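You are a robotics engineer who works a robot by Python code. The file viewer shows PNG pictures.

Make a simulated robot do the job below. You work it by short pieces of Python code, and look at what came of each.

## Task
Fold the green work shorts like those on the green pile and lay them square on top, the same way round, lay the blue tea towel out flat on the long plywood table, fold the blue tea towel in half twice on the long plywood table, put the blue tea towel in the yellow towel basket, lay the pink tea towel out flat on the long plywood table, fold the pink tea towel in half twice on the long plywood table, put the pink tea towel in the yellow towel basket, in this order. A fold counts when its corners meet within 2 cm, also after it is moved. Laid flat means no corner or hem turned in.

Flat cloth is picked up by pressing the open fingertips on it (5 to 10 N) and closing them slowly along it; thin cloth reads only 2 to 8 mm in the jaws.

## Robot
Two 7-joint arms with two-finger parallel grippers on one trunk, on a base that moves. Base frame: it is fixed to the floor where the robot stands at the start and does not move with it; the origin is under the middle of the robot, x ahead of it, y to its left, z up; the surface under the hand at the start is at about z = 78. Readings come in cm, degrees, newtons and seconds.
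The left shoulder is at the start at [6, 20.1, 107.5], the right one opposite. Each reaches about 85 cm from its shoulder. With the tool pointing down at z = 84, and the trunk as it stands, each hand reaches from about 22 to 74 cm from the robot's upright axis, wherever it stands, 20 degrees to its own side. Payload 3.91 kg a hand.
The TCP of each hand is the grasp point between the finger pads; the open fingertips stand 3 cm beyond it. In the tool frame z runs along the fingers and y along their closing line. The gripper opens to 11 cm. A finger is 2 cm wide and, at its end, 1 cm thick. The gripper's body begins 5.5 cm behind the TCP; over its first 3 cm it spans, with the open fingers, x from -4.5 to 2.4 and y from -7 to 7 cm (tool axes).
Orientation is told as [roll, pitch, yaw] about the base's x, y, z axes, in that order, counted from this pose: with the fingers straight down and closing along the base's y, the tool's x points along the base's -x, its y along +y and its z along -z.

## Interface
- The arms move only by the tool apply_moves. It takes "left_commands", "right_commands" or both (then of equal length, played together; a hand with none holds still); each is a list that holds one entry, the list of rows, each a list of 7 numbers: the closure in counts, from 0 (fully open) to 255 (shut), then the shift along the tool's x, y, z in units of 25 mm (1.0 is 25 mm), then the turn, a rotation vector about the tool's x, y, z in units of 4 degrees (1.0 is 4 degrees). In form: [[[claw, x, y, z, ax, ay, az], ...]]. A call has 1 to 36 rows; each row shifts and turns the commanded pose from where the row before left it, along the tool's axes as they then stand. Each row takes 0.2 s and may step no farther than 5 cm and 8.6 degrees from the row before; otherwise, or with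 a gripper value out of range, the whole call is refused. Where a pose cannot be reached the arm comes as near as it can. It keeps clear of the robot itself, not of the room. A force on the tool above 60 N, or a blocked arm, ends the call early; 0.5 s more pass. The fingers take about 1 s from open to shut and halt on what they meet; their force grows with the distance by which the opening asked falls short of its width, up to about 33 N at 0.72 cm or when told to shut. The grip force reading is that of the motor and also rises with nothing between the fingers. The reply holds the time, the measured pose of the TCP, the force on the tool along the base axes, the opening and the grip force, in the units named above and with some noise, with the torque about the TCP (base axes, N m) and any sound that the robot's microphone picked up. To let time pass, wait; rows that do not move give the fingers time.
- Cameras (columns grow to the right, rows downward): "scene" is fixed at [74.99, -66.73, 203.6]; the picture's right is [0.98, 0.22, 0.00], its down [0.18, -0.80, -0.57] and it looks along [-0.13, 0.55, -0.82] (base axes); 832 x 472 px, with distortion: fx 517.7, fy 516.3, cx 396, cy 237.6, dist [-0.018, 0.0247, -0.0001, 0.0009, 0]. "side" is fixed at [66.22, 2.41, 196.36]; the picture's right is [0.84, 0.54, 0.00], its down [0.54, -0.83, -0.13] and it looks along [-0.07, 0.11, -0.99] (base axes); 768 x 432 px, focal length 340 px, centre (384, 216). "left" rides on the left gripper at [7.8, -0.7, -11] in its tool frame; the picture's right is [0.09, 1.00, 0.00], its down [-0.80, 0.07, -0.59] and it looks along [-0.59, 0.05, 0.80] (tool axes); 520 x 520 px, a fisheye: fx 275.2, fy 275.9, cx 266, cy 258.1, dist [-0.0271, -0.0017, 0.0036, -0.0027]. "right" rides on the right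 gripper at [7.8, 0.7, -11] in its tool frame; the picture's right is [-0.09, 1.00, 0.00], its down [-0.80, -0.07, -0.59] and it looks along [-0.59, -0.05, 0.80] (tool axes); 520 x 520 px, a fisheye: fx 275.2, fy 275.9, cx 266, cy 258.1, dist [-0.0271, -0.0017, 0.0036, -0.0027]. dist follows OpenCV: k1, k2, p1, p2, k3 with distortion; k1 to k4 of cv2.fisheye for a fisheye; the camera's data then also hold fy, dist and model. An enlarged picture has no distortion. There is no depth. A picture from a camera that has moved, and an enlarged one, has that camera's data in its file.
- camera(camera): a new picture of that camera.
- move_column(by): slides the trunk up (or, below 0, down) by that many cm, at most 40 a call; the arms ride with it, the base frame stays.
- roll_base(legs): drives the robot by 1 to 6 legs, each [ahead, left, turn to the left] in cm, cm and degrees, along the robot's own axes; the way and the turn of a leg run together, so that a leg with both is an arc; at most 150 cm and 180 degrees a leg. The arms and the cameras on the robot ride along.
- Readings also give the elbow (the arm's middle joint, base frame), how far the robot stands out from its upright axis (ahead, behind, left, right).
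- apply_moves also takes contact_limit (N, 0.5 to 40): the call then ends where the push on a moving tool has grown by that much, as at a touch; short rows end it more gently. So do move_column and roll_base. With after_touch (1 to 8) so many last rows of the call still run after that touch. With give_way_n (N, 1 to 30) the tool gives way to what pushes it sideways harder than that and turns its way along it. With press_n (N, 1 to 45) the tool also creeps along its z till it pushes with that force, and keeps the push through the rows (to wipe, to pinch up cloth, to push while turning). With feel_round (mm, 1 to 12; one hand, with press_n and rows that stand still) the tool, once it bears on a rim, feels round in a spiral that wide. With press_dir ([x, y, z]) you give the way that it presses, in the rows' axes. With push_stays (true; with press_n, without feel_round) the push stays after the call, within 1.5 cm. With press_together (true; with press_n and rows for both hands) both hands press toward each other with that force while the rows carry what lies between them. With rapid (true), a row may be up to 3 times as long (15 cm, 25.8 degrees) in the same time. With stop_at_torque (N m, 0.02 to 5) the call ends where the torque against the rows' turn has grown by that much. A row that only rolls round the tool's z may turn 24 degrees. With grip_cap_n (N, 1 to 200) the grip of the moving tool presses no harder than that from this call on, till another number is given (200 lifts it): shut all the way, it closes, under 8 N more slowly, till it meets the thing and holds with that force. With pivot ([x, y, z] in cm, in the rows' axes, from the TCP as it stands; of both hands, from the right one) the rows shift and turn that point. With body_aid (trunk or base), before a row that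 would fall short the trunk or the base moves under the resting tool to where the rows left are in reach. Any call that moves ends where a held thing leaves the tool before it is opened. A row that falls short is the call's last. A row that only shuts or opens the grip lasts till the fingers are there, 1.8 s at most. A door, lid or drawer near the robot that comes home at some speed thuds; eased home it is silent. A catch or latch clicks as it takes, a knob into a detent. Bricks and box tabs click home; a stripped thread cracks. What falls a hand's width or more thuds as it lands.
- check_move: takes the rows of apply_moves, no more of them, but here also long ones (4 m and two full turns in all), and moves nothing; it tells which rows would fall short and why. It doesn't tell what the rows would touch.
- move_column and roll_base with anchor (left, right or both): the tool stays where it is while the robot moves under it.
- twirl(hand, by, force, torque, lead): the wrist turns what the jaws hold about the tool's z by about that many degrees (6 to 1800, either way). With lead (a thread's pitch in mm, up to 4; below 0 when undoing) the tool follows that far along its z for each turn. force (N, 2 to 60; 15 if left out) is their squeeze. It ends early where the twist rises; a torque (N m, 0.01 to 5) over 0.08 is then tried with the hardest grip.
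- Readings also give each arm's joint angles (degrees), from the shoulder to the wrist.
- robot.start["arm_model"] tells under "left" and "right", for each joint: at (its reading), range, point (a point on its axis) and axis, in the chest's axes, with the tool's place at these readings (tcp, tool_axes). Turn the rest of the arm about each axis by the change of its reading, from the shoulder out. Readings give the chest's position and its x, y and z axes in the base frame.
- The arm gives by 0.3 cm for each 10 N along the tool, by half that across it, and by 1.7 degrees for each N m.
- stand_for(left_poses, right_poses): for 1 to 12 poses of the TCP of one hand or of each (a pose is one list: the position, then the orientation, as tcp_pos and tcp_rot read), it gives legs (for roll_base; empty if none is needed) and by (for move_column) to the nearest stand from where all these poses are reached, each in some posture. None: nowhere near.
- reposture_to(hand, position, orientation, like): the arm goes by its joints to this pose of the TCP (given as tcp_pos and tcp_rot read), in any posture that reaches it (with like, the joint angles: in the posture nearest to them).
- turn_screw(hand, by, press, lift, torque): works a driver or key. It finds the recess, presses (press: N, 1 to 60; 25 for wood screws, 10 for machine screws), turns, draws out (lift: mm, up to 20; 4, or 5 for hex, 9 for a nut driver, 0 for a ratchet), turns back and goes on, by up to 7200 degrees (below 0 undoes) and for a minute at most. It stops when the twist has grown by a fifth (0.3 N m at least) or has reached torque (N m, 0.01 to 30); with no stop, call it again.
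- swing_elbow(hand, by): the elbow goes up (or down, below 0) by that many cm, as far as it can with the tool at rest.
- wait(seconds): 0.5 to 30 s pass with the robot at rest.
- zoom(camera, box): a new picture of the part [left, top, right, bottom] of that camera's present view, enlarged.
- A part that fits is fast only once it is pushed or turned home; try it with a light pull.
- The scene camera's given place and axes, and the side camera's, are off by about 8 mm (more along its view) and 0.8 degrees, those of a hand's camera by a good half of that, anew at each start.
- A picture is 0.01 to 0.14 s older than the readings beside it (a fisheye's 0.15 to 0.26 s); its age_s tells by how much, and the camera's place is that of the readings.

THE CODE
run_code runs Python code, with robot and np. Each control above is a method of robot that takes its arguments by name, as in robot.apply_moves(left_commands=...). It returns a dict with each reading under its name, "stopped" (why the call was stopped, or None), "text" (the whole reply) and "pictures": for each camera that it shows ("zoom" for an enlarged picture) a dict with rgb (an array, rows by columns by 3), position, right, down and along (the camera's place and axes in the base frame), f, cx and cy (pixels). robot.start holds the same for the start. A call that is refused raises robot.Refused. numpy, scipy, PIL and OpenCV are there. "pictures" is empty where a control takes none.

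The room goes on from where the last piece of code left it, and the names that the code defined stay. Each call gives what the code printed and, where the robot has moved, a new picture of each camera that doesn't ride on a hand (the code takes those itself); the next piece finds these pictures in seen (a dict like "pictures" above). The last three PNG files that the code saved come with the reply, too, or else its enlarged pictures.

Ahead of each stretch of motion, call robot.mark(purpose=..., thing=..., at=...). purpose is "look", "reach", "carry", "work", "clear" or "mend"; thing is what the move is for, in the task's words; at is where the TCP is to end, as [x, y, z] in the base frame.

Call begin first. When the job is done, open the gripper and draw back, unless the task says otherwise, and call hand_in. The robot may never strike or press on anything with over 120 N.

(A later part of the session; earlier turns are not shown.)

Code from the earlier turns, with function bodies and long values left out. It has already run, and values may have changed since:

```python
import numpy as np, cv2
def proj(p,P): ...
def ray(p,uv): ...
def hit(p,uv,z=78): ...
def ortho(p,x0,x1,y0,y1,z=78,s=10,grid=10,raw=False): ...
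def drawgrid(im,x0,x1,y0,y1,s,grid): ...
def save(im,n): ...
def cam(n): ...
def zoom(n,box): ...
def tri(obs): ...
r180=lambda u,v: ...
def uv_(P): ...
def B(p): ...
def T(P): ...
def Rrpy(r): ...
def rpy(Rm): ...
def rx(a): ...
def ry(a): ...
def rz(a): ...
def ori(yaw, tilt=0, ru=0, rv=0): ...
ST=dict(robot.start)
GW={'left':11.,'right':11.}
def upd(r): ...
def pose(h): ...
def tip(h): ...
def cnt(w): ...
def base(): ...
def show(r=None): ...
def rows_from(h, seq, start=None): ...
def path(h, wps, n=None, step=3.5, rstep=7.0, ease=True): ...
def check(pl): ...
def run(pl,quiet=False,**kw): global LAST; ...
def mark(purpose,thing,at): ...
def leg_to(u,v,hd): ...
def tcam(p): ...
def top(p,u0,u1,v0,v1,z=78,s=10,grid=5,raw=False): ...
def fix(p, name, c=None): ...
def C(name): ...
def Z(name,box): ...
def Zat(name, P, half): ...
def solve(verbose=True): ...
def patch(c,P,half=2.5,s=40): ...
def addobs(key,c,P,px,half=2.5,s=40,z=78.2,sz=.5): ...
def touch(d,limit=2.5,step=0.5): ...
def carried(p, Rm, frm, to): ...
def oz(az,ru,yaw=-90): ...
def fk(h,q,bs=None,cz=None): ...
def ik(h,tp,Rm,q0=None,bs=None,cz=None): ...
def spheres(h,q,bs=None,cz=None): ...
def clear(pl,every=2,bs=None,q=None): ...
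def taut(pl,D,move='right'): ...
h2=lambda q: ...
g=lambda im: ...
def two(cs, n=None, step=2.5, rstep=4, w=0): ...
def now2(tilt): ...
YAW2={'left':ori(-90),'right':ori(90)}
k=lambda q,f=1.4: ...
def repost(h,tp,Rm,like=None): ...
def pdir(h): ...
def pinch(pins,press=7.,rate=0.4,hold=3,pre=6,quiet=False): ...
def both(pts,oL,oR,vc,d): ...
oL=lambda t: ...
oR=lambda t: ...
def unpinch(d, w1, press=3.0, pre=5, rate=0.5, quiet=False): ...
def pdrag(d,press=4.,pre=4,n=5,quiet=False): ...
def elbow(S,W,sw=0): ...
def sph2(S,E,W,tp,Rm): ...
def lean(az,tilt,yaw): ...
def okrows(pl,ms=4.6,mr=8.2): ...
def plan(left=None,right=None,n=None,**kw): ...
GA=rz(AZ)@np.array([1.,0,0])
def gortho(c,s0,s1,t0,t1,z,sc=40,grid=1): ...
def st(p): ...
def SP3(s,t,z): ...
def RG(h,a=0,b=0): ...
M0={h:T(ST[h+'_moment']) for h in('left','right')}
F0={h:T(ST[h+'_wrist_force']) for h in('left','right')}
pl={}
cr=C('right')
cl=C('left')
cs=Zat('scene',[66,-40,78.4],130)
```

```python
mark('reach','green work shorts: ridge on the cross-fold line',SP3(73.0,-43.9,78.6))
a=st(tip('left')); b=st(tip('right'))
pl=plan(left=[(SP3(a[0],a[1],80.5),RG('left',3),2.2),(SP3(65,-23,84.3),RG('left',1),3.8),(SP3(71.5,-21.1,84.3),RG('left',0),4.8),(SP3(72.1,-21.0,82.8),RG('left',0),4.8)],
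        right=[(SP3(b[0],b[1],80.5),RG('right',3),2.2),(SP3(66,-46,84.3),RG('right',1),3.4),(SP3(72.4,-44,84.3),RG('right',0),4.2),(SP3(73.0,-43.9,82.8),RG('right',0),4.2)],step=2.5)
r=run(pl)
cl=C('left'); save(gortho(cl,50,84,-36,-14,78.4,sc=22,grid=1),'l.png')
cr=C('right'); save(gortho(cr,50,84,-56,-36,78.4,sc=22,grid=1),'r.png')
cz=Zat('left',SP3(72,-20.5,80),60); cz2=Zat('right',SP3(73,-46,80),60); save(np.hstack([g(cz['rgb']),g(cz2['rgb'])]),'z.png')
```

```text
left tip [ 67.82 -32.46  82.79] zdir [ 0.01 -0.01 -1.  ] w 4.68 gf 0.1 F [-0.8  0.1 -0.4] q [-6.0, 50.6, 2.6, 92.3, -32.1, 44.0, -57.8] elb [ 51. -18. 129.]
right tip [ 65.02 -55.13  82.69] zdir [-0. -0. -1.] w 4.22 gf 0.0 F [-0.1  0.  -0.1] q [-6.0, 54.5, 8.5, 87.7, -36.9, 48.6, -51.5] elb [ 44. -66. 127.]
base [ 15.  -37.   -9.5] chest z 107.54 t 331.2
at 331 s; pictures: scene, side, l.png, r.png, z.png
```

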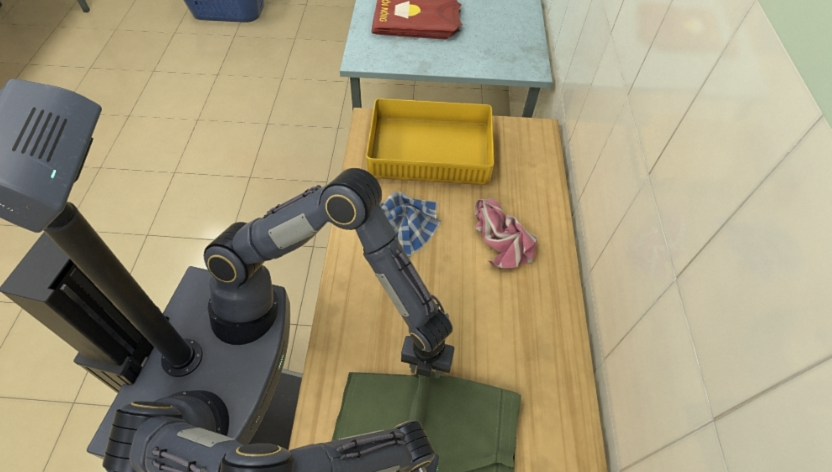

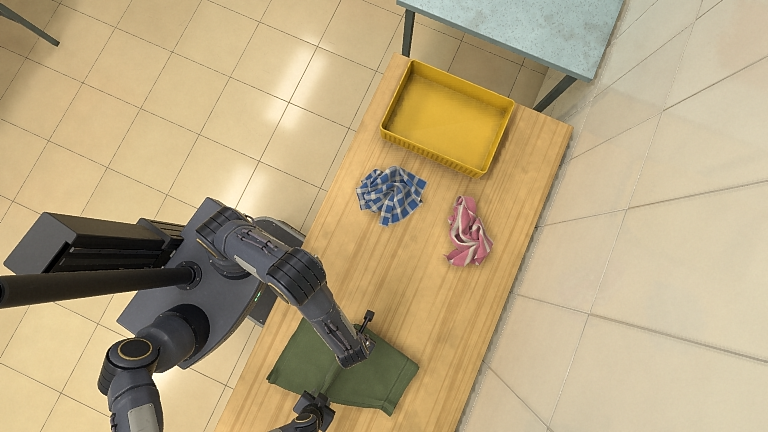

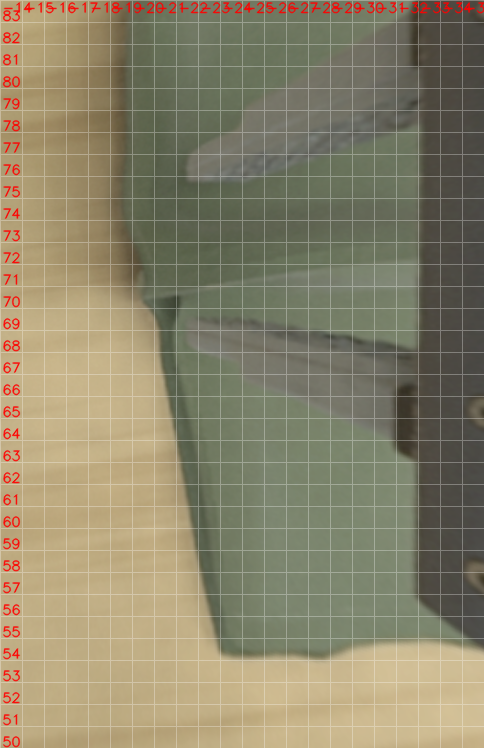

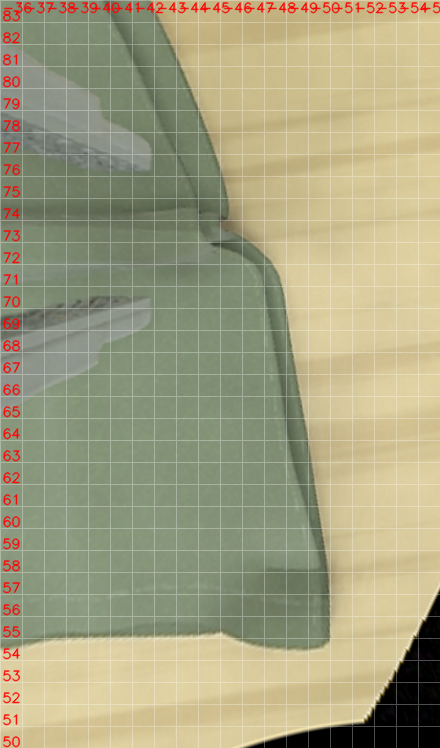

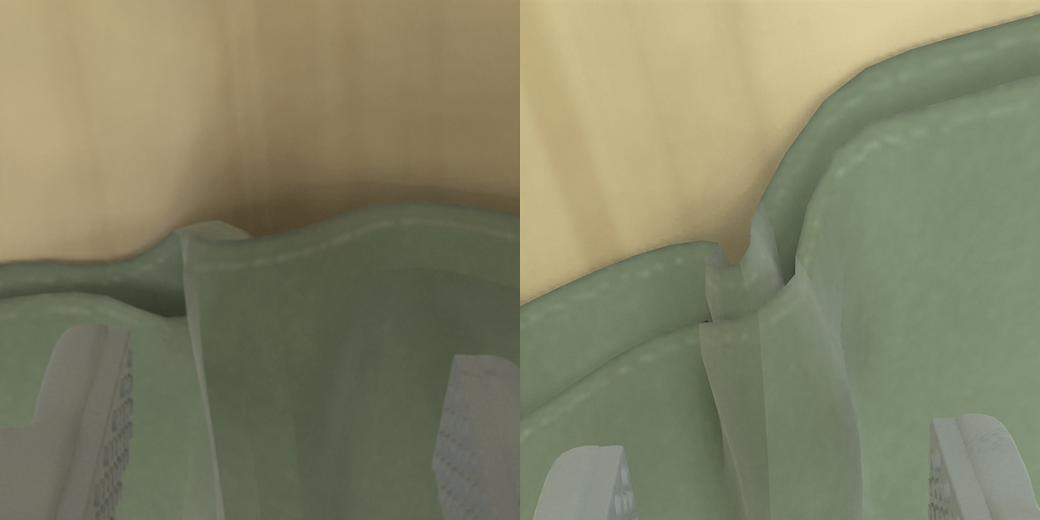

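```python
cs=Zat('scene',[50,-36,78.4],50); save(gortho(cs,50,62,-44,-20,78.5,sc=30,grid=1),'o2.png')
pl=plan(left=[(SP3(71.9,-21.1,79.0),RG('left',2),4.3)],right=[(SP3(72.75,-43.9,79.0),RG('right',0),3.7)],step=1.2); r=run(pl,quiet=True)
mark('work','green work shorts: pinch the ridge',SP3(72.75,-43.9,78.6))
pl={}
for h in('left','right'):
    p=tip(h); Rm=pose(h)[1]; w0=GW[h]; p[2]=78.75
    pl[h]=[(p,Rm,w0)]*3+[(p,Rm,w) for w in np.linspace(w0,1.3,6)[1:]]+[(p,Rm,0)]*4
r=run(pl,press_n=4.,press_dir=[0,0,1])
cz=Zat('left',SP3(72,-20.5,80),60); cz2=Zat('right',SP3(73,-46,80),60); save(np.hstack([g(cz['rgb']),g(cz2['rgb'])]),'z.png')
cs=Zat('side',[68,-44,78.4],110); save(gortho(cs,52,100,-52,-16,78.5,sc=18,grid=2),'o.png')
```

```text
left tip [ 67.68 -32.48  78.68] zdir [ 0.03 -0.01 -1.  ] w 1.02 gf 31.8 F [-0.4 -1.2  4.4] q [-6.3, 55.3, 0.0, 93.1, -34.7, 36.9, -54.8] elb [ 52. -19. 127.]
right tip [ 64.73 -55.02  78.69] zdir [ 0.  0. -1.] w 0.87 gf 29.8 F [-0.4  1.5  3.6] q [-5.3, 58.9, 6.8, 87.9, -38.6, 43.3, -50.3] elb [ 46. -66. 125.]
base [ 15.  -37.   -9.5] chest z 107.54 t 336.9
at 337 s; pictures: scene, side, o2.png, z.png, o.png
```

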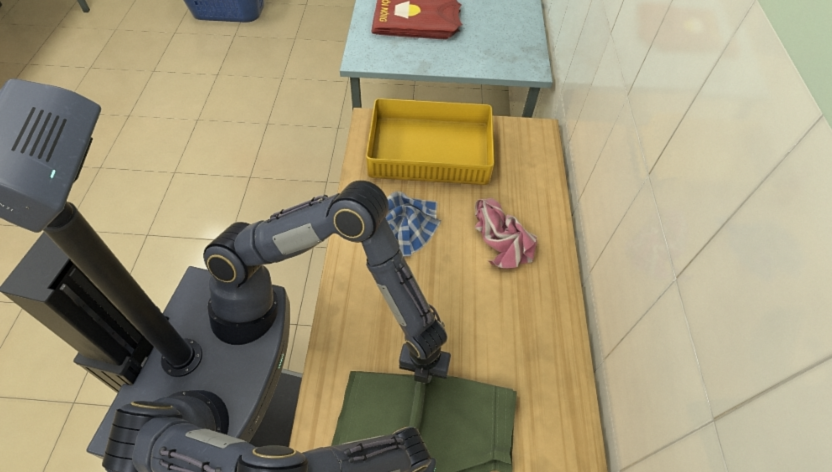

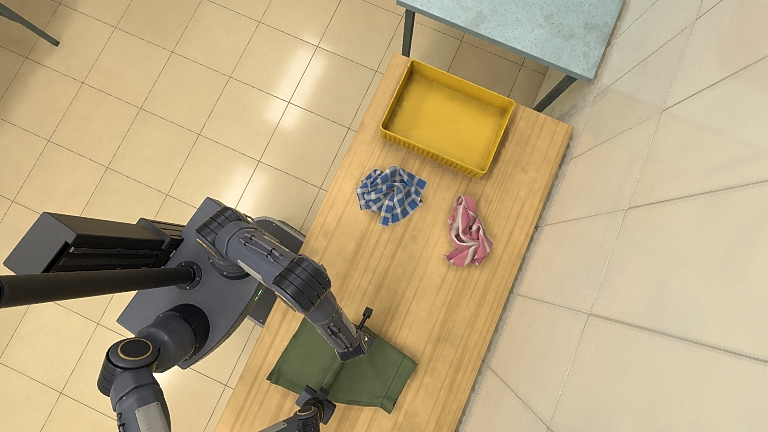

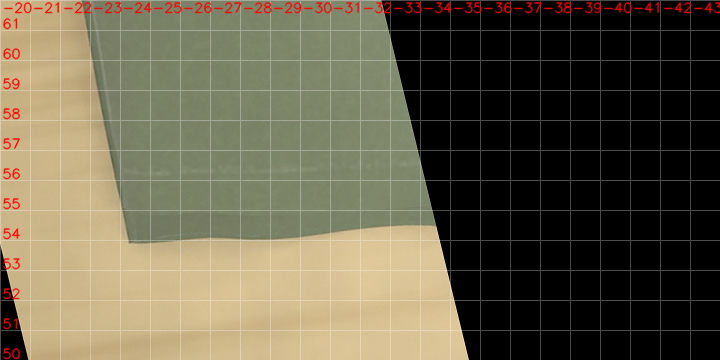

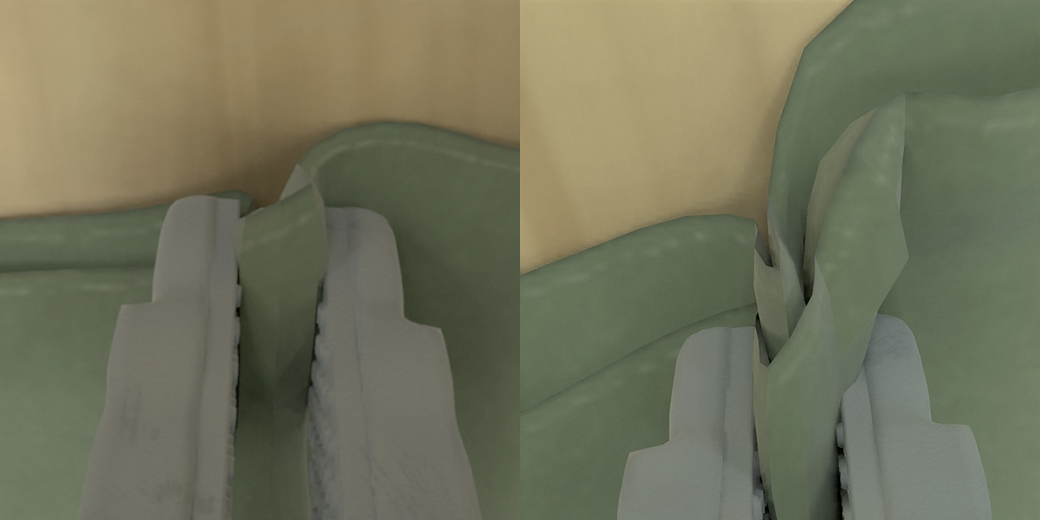

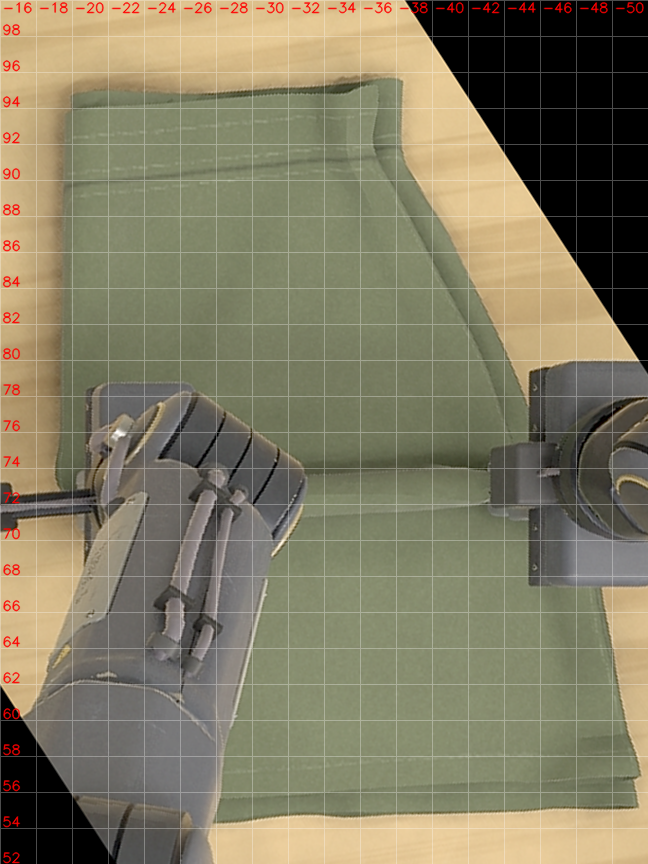

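```python
cs=Zat('scene',SP3(58,-26,78.4),55); save(gortho(cs,50,68,-40,-18,78.5,sc=30,grid=1),'o2.png')
cs=Zat('side',SP3(58,-46,78.4),40); save(gortho(cs,50,68,-54,-32,78.5,sc=30,grid=1),'o.png')
```

```text
at 337 s; pictures: o2.png, o.png
```

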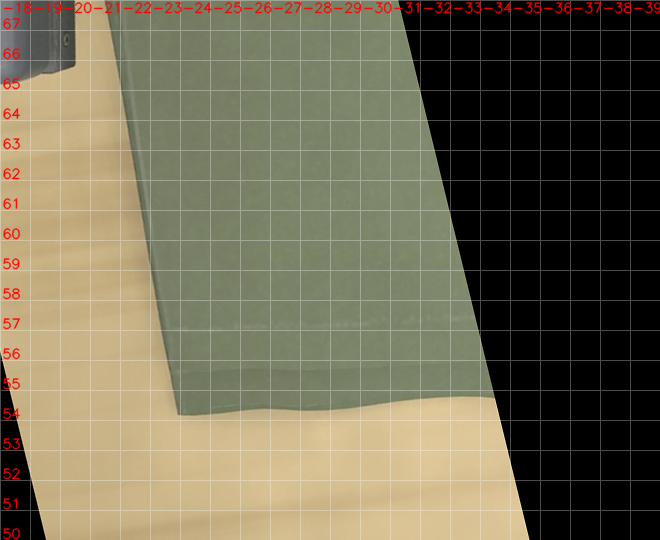

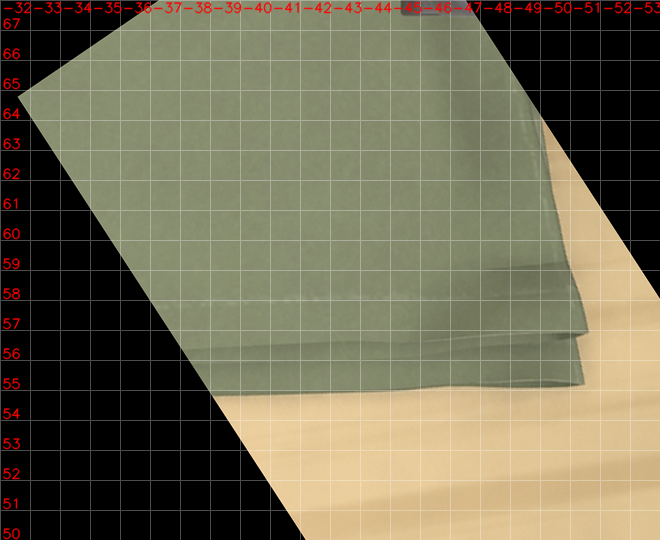

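```python
mark('mend','green work shorts: square the outer hem corner',SP3(57.3,-47.6,78.5))
a=st(tip('right'))
pl=plan(right=[(SP3(a[0],a[1],79.0),RG('right',0),0.),(SP3(a[0],a[1],79.2),RG('right',0),2.8),(SP3(72.6,-44.2,83.6),RG('right',0),3.4),(SP3(66,-46.3,84),RG('right',1),3.5),(SP3(58,-47.5,81.5),RG('right',3),3.5),(SP3(57.3,-47.6,79.0),RG('right',2.7),3.5)],step=2.2)
pl['right']=pl['right'][:2]+[(SP3(a[0],a[1],79.1),RG('right',0),2.8)]*2+pl['right'][2:]
r=run(pl)
cr=C('right'); save(gortho(cr,50,76,-56,-36,78.3,sc=28,grid=1),'r.png')
cz=Zat('right',SP3(57,-49,78.5),60); save(g(cz['rgb']),'z.png')
```

```text
left tip [ 67.68 -32.49  78.68] zdir [ 0.03 -0.01 -1.  ] w 1.02 gf 33.3 F [ 0.  -0.6  4.5] q [-6.2, 55.3, 0.0, 93.1, -34.7, 37.0, -54.8] elb [ 52. -19. 127.]
right tip [ 48.83 -56.28  78.84] zdir [ 0.05 -0.01 -1.  ] w 3.38 gf 0.1 F [-0.2 -0.2 -0.1] q [-16.8, 46.1, -9.0, 125.0, -54.6, 17.2, -26.5] elb [ 41. -63. 132.]
base [ 15.  -37.   -9.5] chest z 107.54 t 340.4
at 340 s; pictures: scene, side, r.png, z.png
```

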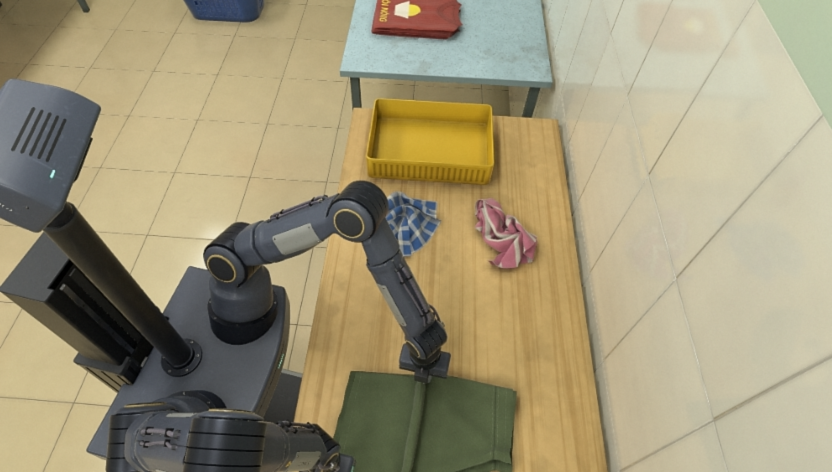

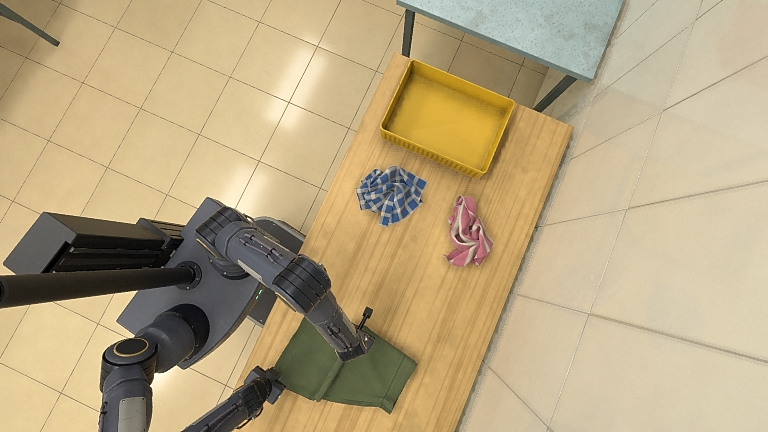

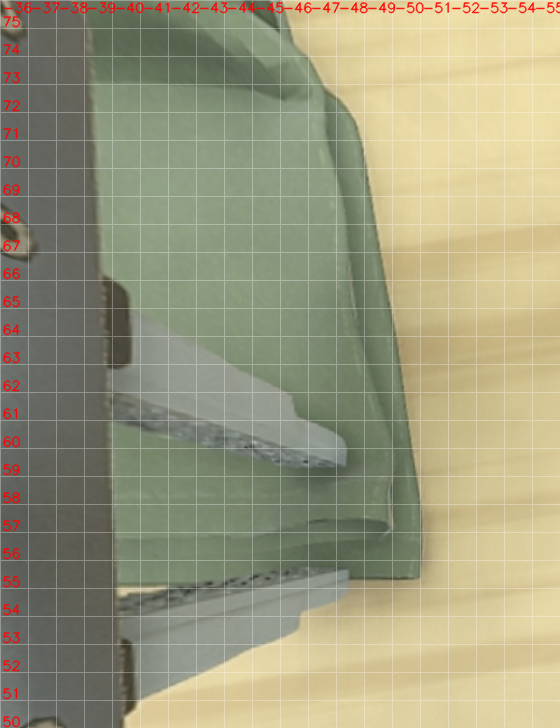

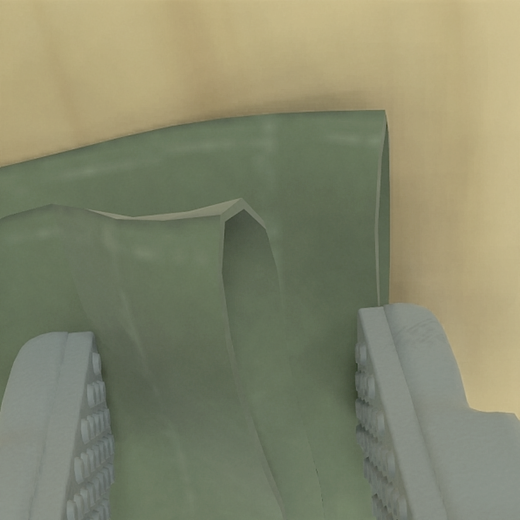

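```python
h='right'; p=tip(h)+0.08*GA; p[2]=78.55
seq=[(p,RG(h,2.7),3.4)]*4
for w,d in zip([3.0,2.6,2.2,1.75,1.75,1.75],[0,.2,.4,.6,.82,.82]): seq.append((p-d*GA,RG(h,2.7+d*1.8),w))
r=run({h:seq},press_n=5.,press_dir=[0,0,1])
cr=C('right'); save(gortho(cr,50,76,-56,-36,78.3,sc=28,grid=1),'r.png')
cz=Zat('right',SP3(57,-49,78.5),60); save(g(cz['rgb']),'z.png')
cs=Zat('side',[68,-44,78.4],110); save(gortho(cs,52,100,-52,-16,78.5,sc=18,grid=2),'o.png')
```

```text
left tip [ 67.68 -32.48  78.68] zdir [ 0.03 -0.01 -1.  ] w 1.02 gf 32.1 F [-0.3 -1.2  4.4] q [-6.2, 55.4, 0.0, 93.0, -34.7, 37.0, -54.8] elb [ 52. -19. 127.]
right tip [ 48.21 -56.11  78.42] zdir [ 0.07 -0.01 -1.  ] w 1.74 gf 1.6 F [1.9 0.6 4.8] q [-22.4, 47.5, -15.0, 127.3, -58.0, 11.3, -21.4] elb [ 41. -61. 132.]
base [ 15.  -37.   -9.5] chest z 107.54 t 342.9
at 343 s; pictures: scene, side, r.png, z.png, o.png
```

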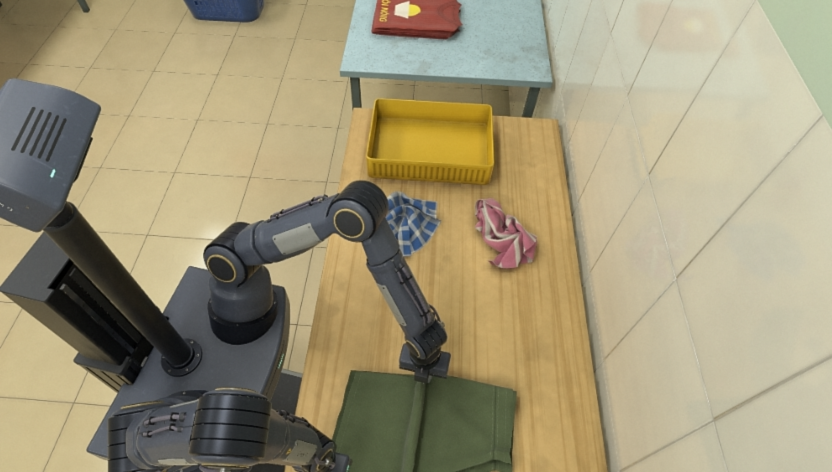

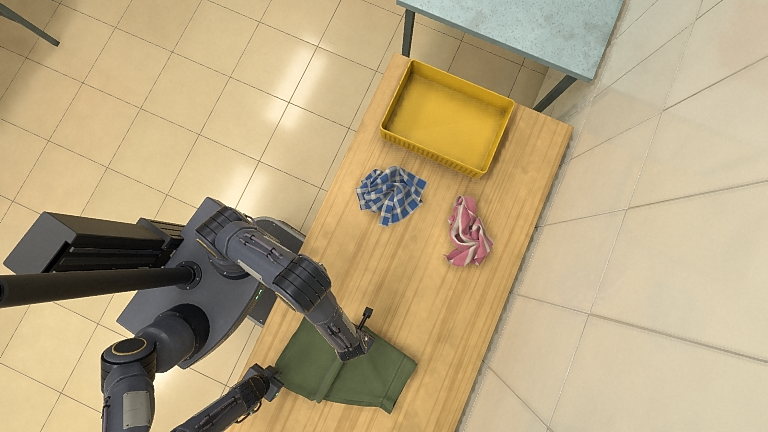

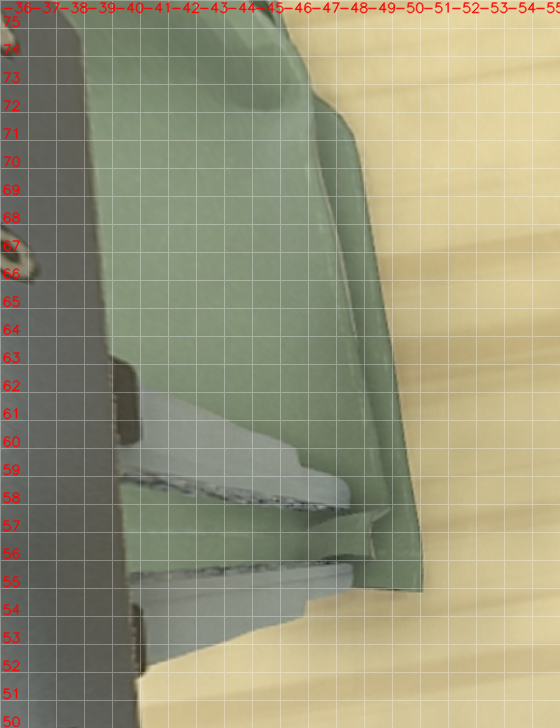

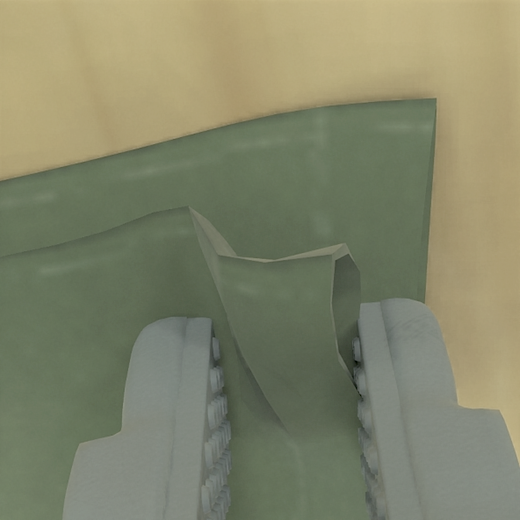

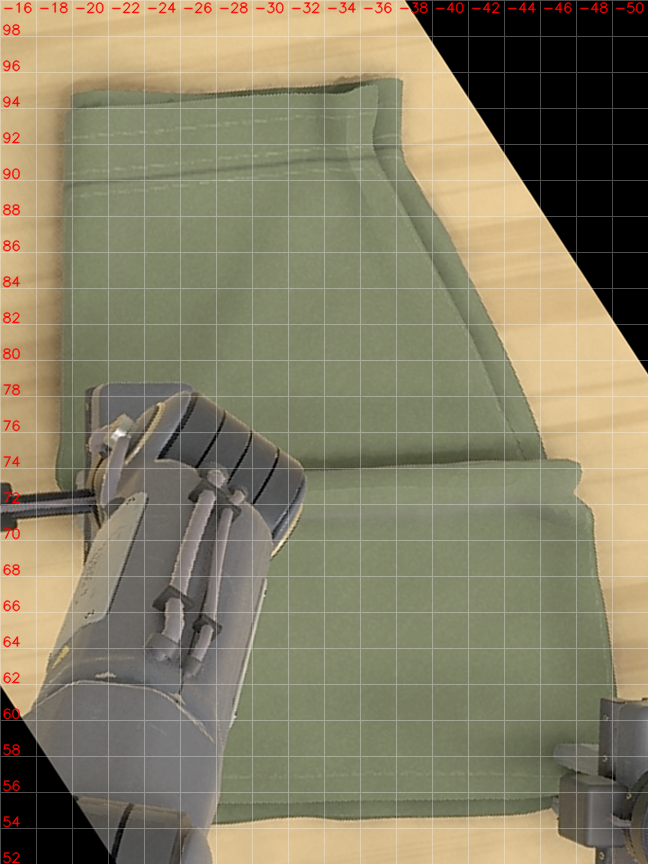

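```python
mark('reach','green work shorts: ridge on the cross-fold line',SP3(72.9,-43.9,79.3))
b=st(tip('right'))
pl=plan(right=[(SP3(b[0],b[1],79.0),RG('right',3),2.6),(SP3(b[0],b[1],81.0),RG('right',3),2.8),(SP3(66,-46,84.3),RG('right',1),3.4),(SP3(72.4,-44,84.3),RG('right',0),4.0),(SP3(73.0,-43.9,82.8),RG('right',0),4.0)],step=2.3)
r=run(pl)
cz2=Zat('right',SP3(73,-46,80),60); save(g(cz2['rgb']),'z.png')
cs=Zat('side',SP3(58,-46,78.4),40); save(gortho(cs,50,68,-54,-32,78.5,sc=30,grid=1),'o.png')
cr=C('right'); save(gortho(cr,50,84,-56,-36,78.4,sc=22,grid=1),'r.png')
```

```text
left tip [ 67.68 -32.48  78.68] zdir [ 0.03 -0.01 -1.  ] w 1.02 gf 32.1 F [-0.1 -0.9  4.3] q [-6.3, 55.3, -0.1, 93.1, -34.7, 36.9, -54.8] elb [ 52. -19. 127.]
right tip [ 64.77 -55.24  82.5 ] zdir [-0. -0. -1.] w 4.0 gf 0.1 F [-0.1 -0.4 -0.3] q [-6.1, 54.4, 8.1, 88.3, -36.8, 48.0, -51.4] elb [ 44. -66. 127.]
base [ 15.  -37.   -9.5] chest z 107.54 t 345.8
at 346 s; pictures: scene, side, z.png, o.png, r.png
```

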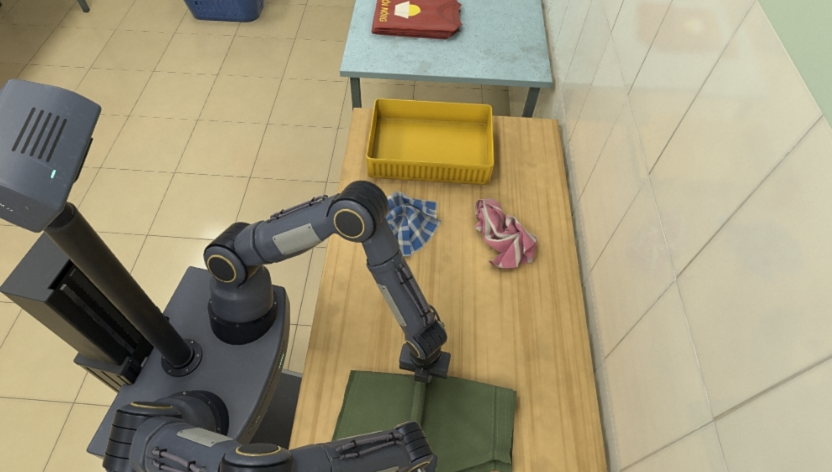

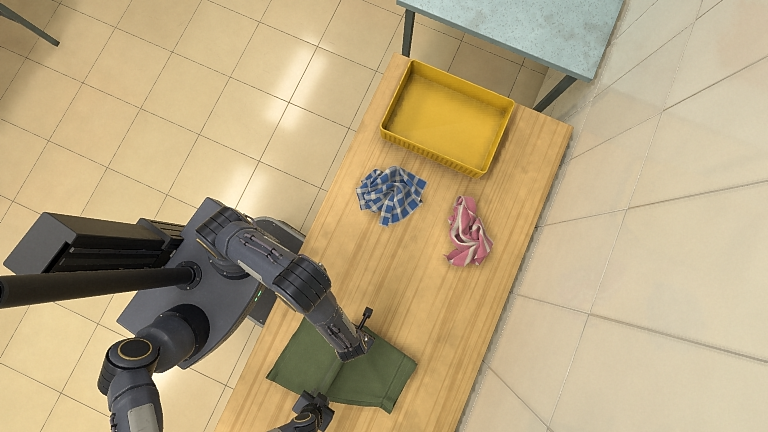

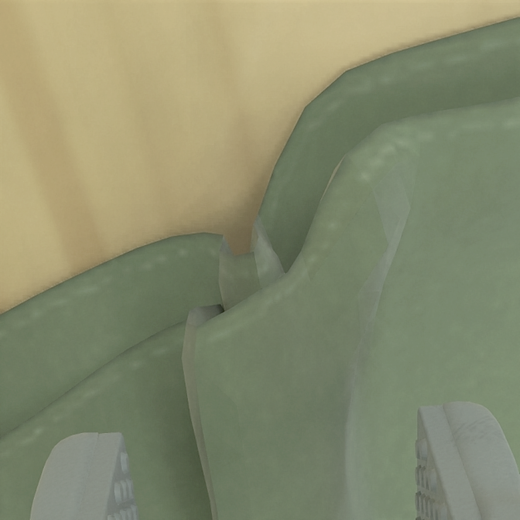

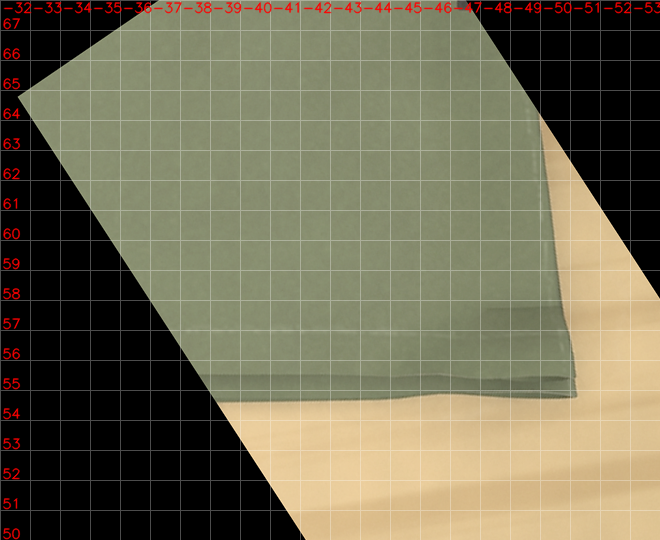

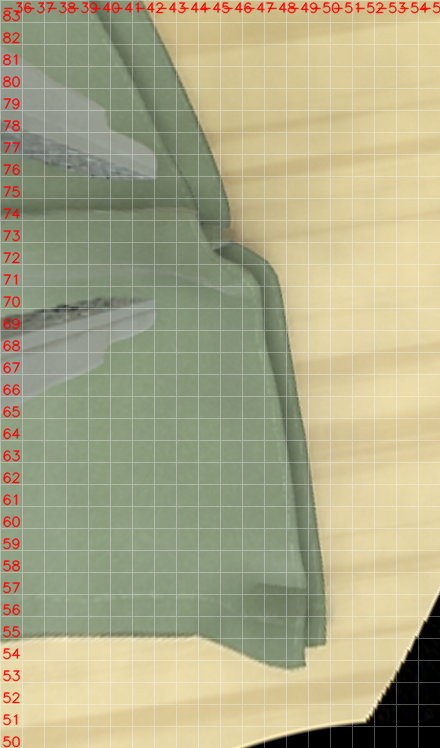

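```python
h='right'
pl=plan(right=[(SP3(72.35,-43.9,81.5),RG(h,2),4.9),(SP3(72.35,-43.9,79.0),RG(h,3.5),4.9)],n=6); r=run(pl,quiet=True)
mark('work','green work shorts: pinch the ridge',SP3(73.3,-43.9,78.6))
p=SP3(72.35,-43.9,78.7)
seq=[(p,RG(h,3.5),4.9)]*5
ws=list(np.linspace(4.9,1.3,7)[1:])+[0,0,0,0]; fs=[0,1/6.5,2/6.5,3/6.5,4/6.5,5/6.5,6/6.5,1,1,1]
for w,f in zip(ws,fs): seq.append((p+0.95*f*GA,RG(h,3.5+1.5*f),w))
r=run({h:seq},press_n=10.,press_dir=[0,0,1])
cz2=Zat('right',SP3(73,-46,80.5),60); save(g(cz2['rgb']),'z.png')
cs=Zat('side',[68,-44,78.4],110); save(gortho(cs,52,100,-52,-16,78.5,sc=18,grid=2),'o.png')
cs=Zat('side',SP3(58,-46,78.4),40); save(gortho(cs,50,68,-54,-32,78.5,sc=30,grid=1),'o2.png')
```

```text
left tip [ 67.67 -32.47  78.69] zdir [ 0.03 -0.01 -1.  ] w 1.02 gf 32.1 F [-0.2 -0.8  4.3] q [-6.2, 55.4, 0.0, 93.0, -34.7, 37.0, -54.8] elb [ 52. -19. 127.]
right tip [ 65.18 -54.97  78.75] zdir [ 0.08 -0.01 -1.  ] w 0.99 gf 31.5 F [-2.9  0.6 10.6] q [-7.7, 57.8, 4.0, 91.0, -41.6, 37.4, -46.6] elb [ 45. -65. 126.]
base [ 15.  -37.   -9.5] chest z 107.54 t 350.9
at 351 s; pictures: scene, side, z.png, o.png, o2.png
```

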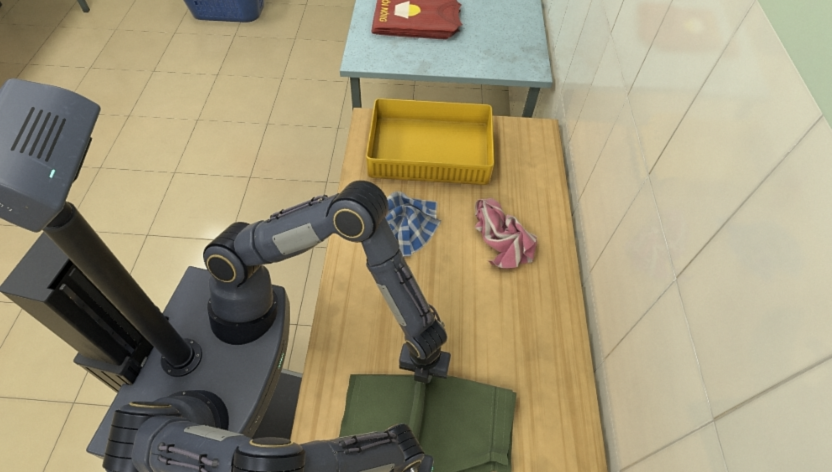

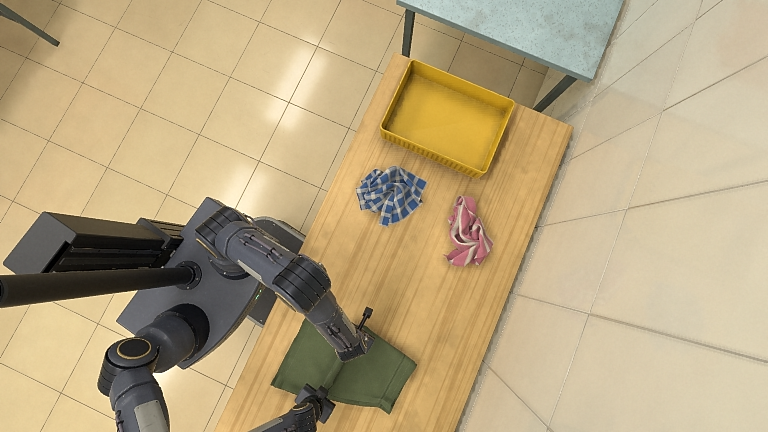

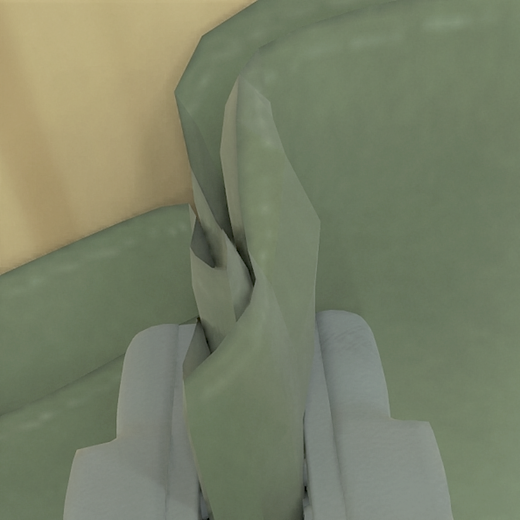

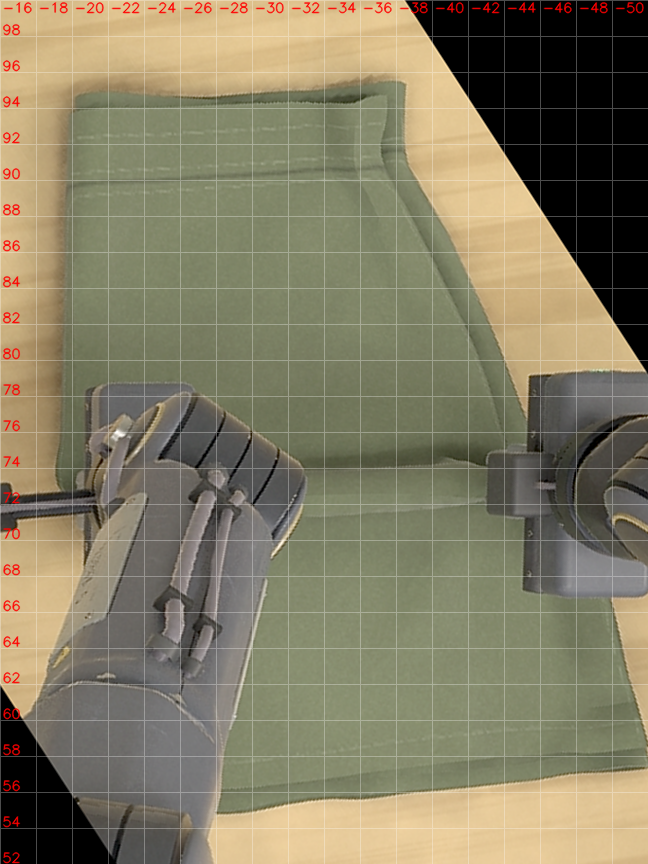

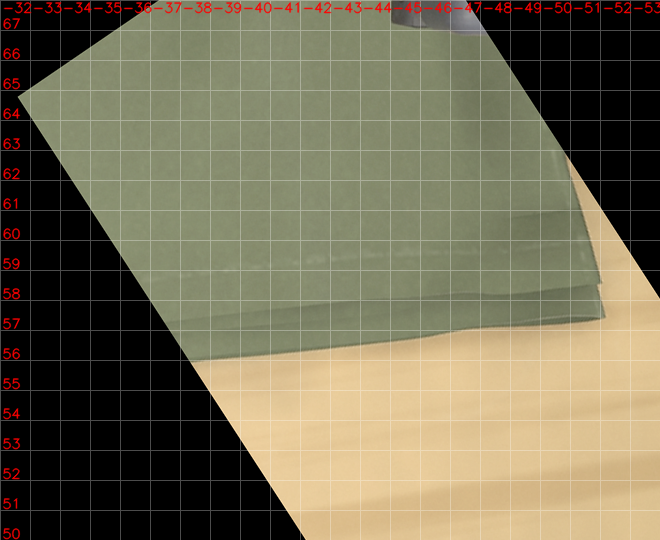

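```python
cz2=Zat('right',SP3(73,-44.3,82.3),34); save(g(cz2['rgb']),'z.png')
cs=Zat('side',SP3(73,-41,81),20); save(g(cs['rgb']),'s.png')
```

```text
at 351 s; pictures: z.png, s.png
```

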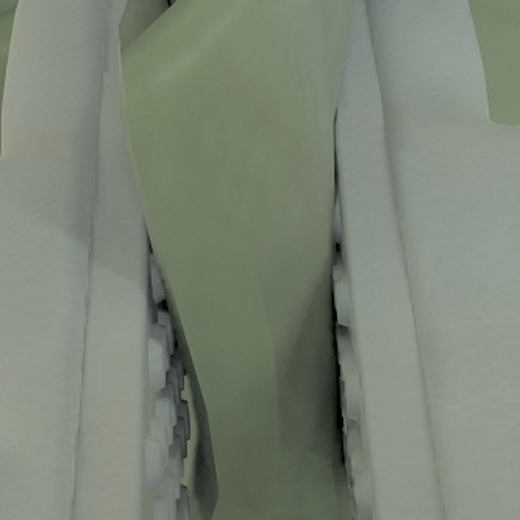

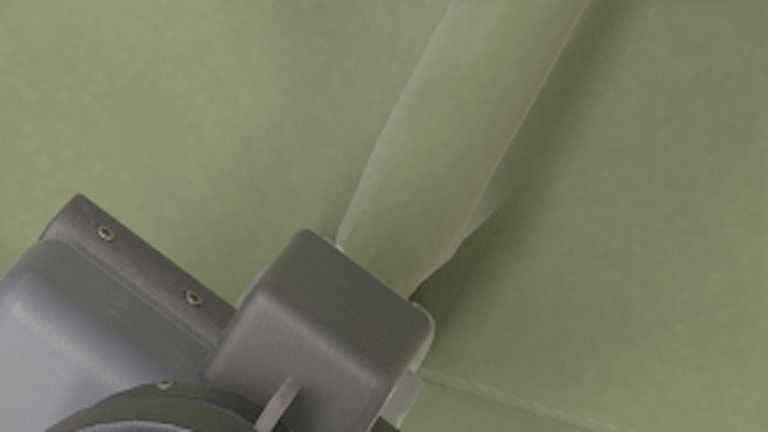

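```python
box=[206,170,326,290]
z0=Z('right',box); 
c,a,_,d=now2(0); print(c,a,d)
mark('work','green work shorts: lift by the cross fold',[c[0],c[1]-11,93])
Rz=rz(a); D=23.0
pl=plan(left=[(np.array([c[0],c[1],82.])+Rz@[0,D/2-.1,0],Rz@YAW2['left'],0),(np.array([c[0],c[1],93.])+Rz@[0,D/2,0],Rz@YAW2['left'],0)],
        right=[(np.array([c[0],c[1],82.])-Rz@[0,D/2-.1,0],Rz@YAW2['right'],0),(np.array([c[0],c[1],93.])-Rz@[0,D/2,0],Rz@YAW2['right'],0)],step=1.8)
r=run(pl)
z1=Z('right',box); save(np.hstack([g(z0['rgb']),g(z1['rgb'])]),'z.png')
save(np.hstack([g(C('left')['rgb']),g(C('right')['rgb'])]),'lr.png')
```

```text
[ 66.42608767 -43.71857372  78.72066092] -6.315147023494939 22.64265882238266
left tip [ 67.59 -32.35  92.84] zdir [ 0.  0. -1.] w 0.74 gf 23.5 F [-0.5 -1.5 -1. ] q [-8.7, 39.8, 5.2, 90.3, -27.6, 57.7, -57.7] elb [ 47. -16. 133.]
right tip [ 65.17 -55.2   92.63] zdir [ 0.01 -0.   -1.  ] w 0.84 gf 26.0 F [ 0.1  1.  -1.1] q [-7.6, 44.2, 12.3, 86.0, -32.7, 60.5, -57.0] elb [ 40. -67. 131.]
base [ 15.  -37.   -9.5] chest z 107.53 t 353.5
at 354 s; pictures: scene, side, z.png, lr.png
```

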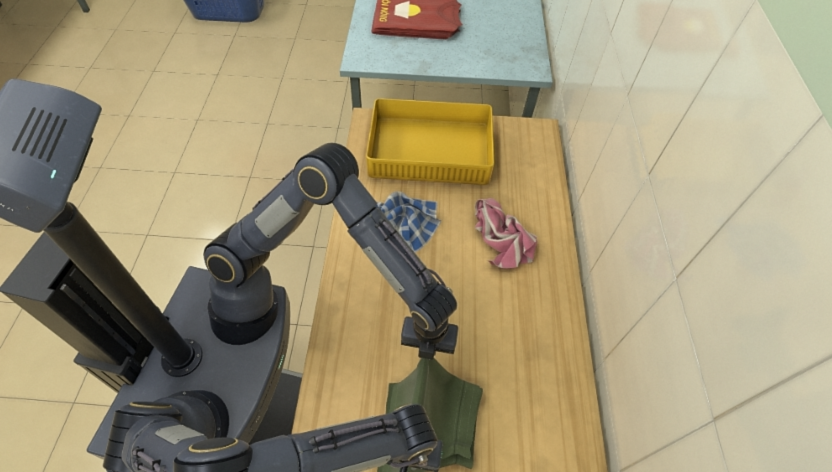

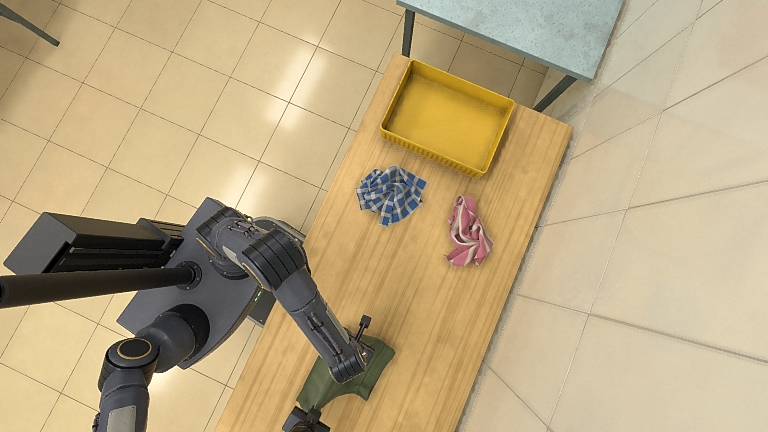

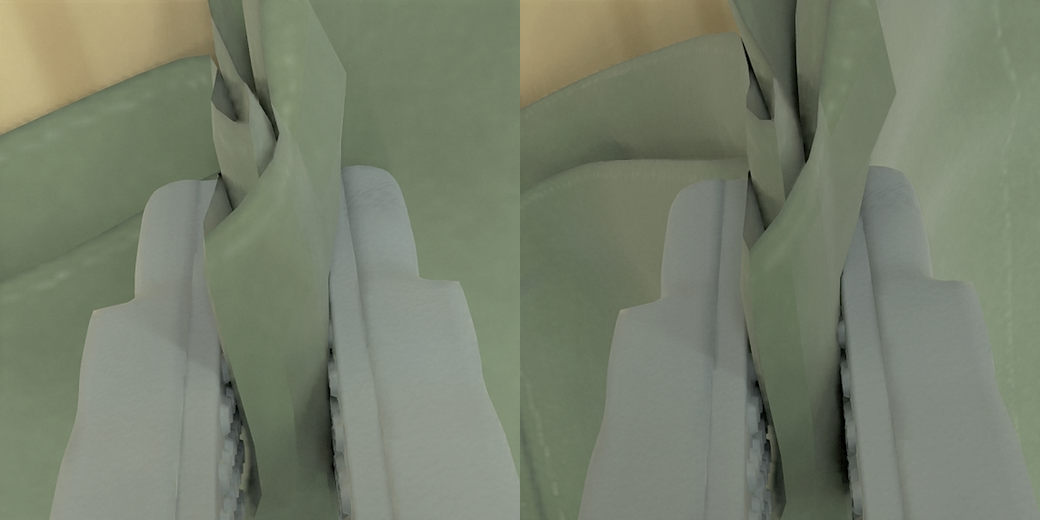

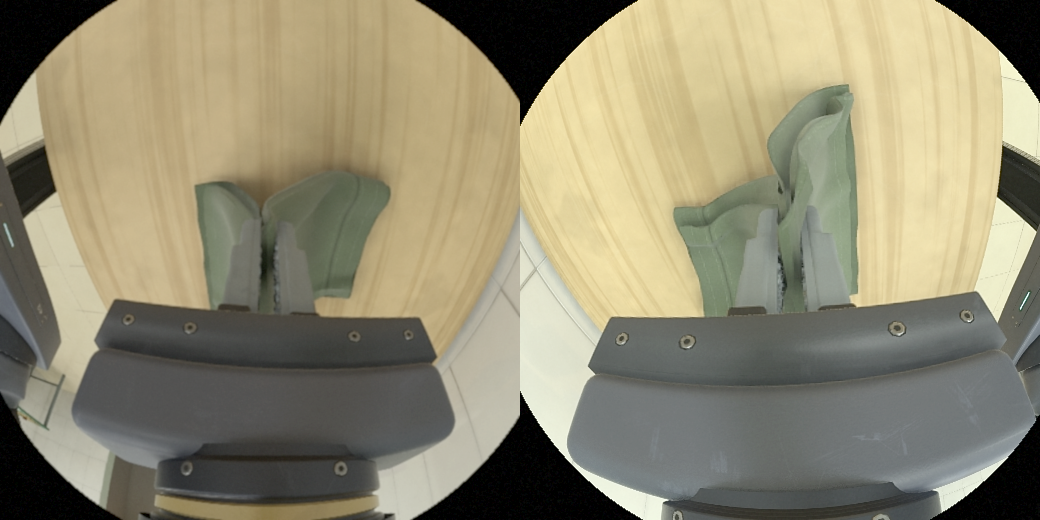

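```python
S2=(8.,-94.,0.); b0=base()
start=(np.array([90.,-98.5,106.]),4.5,47.)
cq,_=carried(start[0],np.eye(3),b0,S2); yw=start[1]+b0[2]-S2[2]; print(cq,yw)
mark('carry','green work shorts',cq)
n2=now2(0)
pl=two([n2,(n2[0]+[2,-.3,11],-6,8,23.0),((n2[0]+cq)/2*[1,1,0]+[0,0,107],-5.5,28,23.0),(cq,yw,start[2],23.0)],step=2.2,rstep=4)
print(len(pl['left']),check(pl)['text'][:300]); clear(pl,4)
```

```text
[ 95.15406473 -54.94126184 106.        ] -5.0
21 rows: every row is in reach
21 every row is in reach
row, arm-arm gap, ik err [(0, 11.0, 0.0), (4, 11.0, 0.0), (8, 11.0, 0.0), (12, 11.0, 0.0), (16, 11.0, 0.0), (20, 11.0, 0.0)]
{'left': array([-18.,  64.,  -1.,  37., -44.,  44., -53.]), 'right': array([ -3.,  61.,  14.,  37., -42.,  41., -77.])}
at 354 s; pictures: scene, side
```

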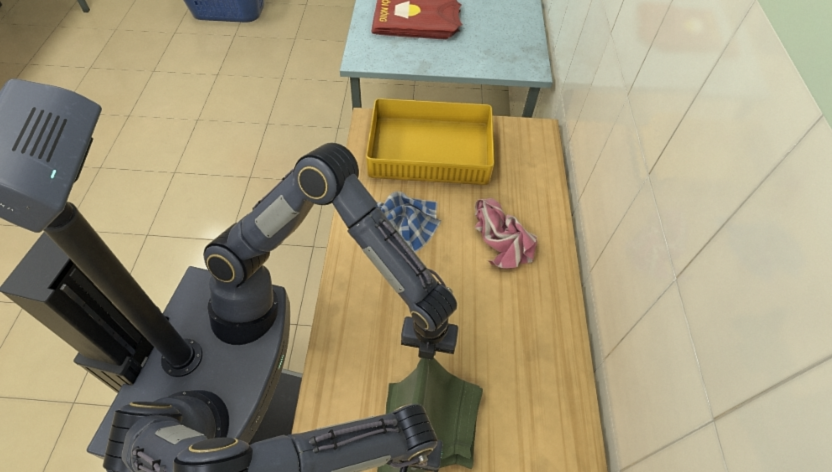

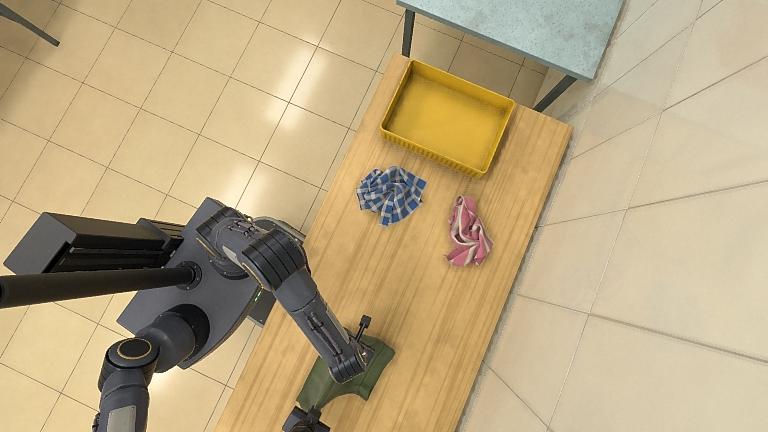

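```python
r=run(pl)
cl=C('left'); cr=C('right'); save(np.hstack([g(cl['rgb']),g(cr['rgb'])]),'lr.png')
z1=Z('right',box); z0=Z('left',box); save(np.hstack([g(z0['rgb']),g(z1['rgb'])]),'z.png')
cs=Zat('side',[96,-50,92],70); save(g(cs['rgb']),'s.png')
```

```text
left tip [ 96.26 -43.55 105.84] zdir [ 0.72 -0.06 -0.69] w 0.74 gf 22.6 F [-0.2 -1.  -1.7] q [-18.6, 62.7, -1.2, 39.9, -45.5, 43.7, -51.5] elb [ 52. -26. 125.]
right tip [ 94.25 -66.42 105.79] zdir [ 0.72 -0.06 -0.69] w 0.81 gf 24.9 F [-0.8  1.8 -2.5] q [-2.9, 59.2, 13.3, 39.8, -41.1, 40.5, -75.9] elb [ 46. -67. 124.]
base [ 15.  -37.   -9.5] chest z 107.53 t 358.6
at 362 s; pictures: scene, side, lr.png, z.png, s.png
```

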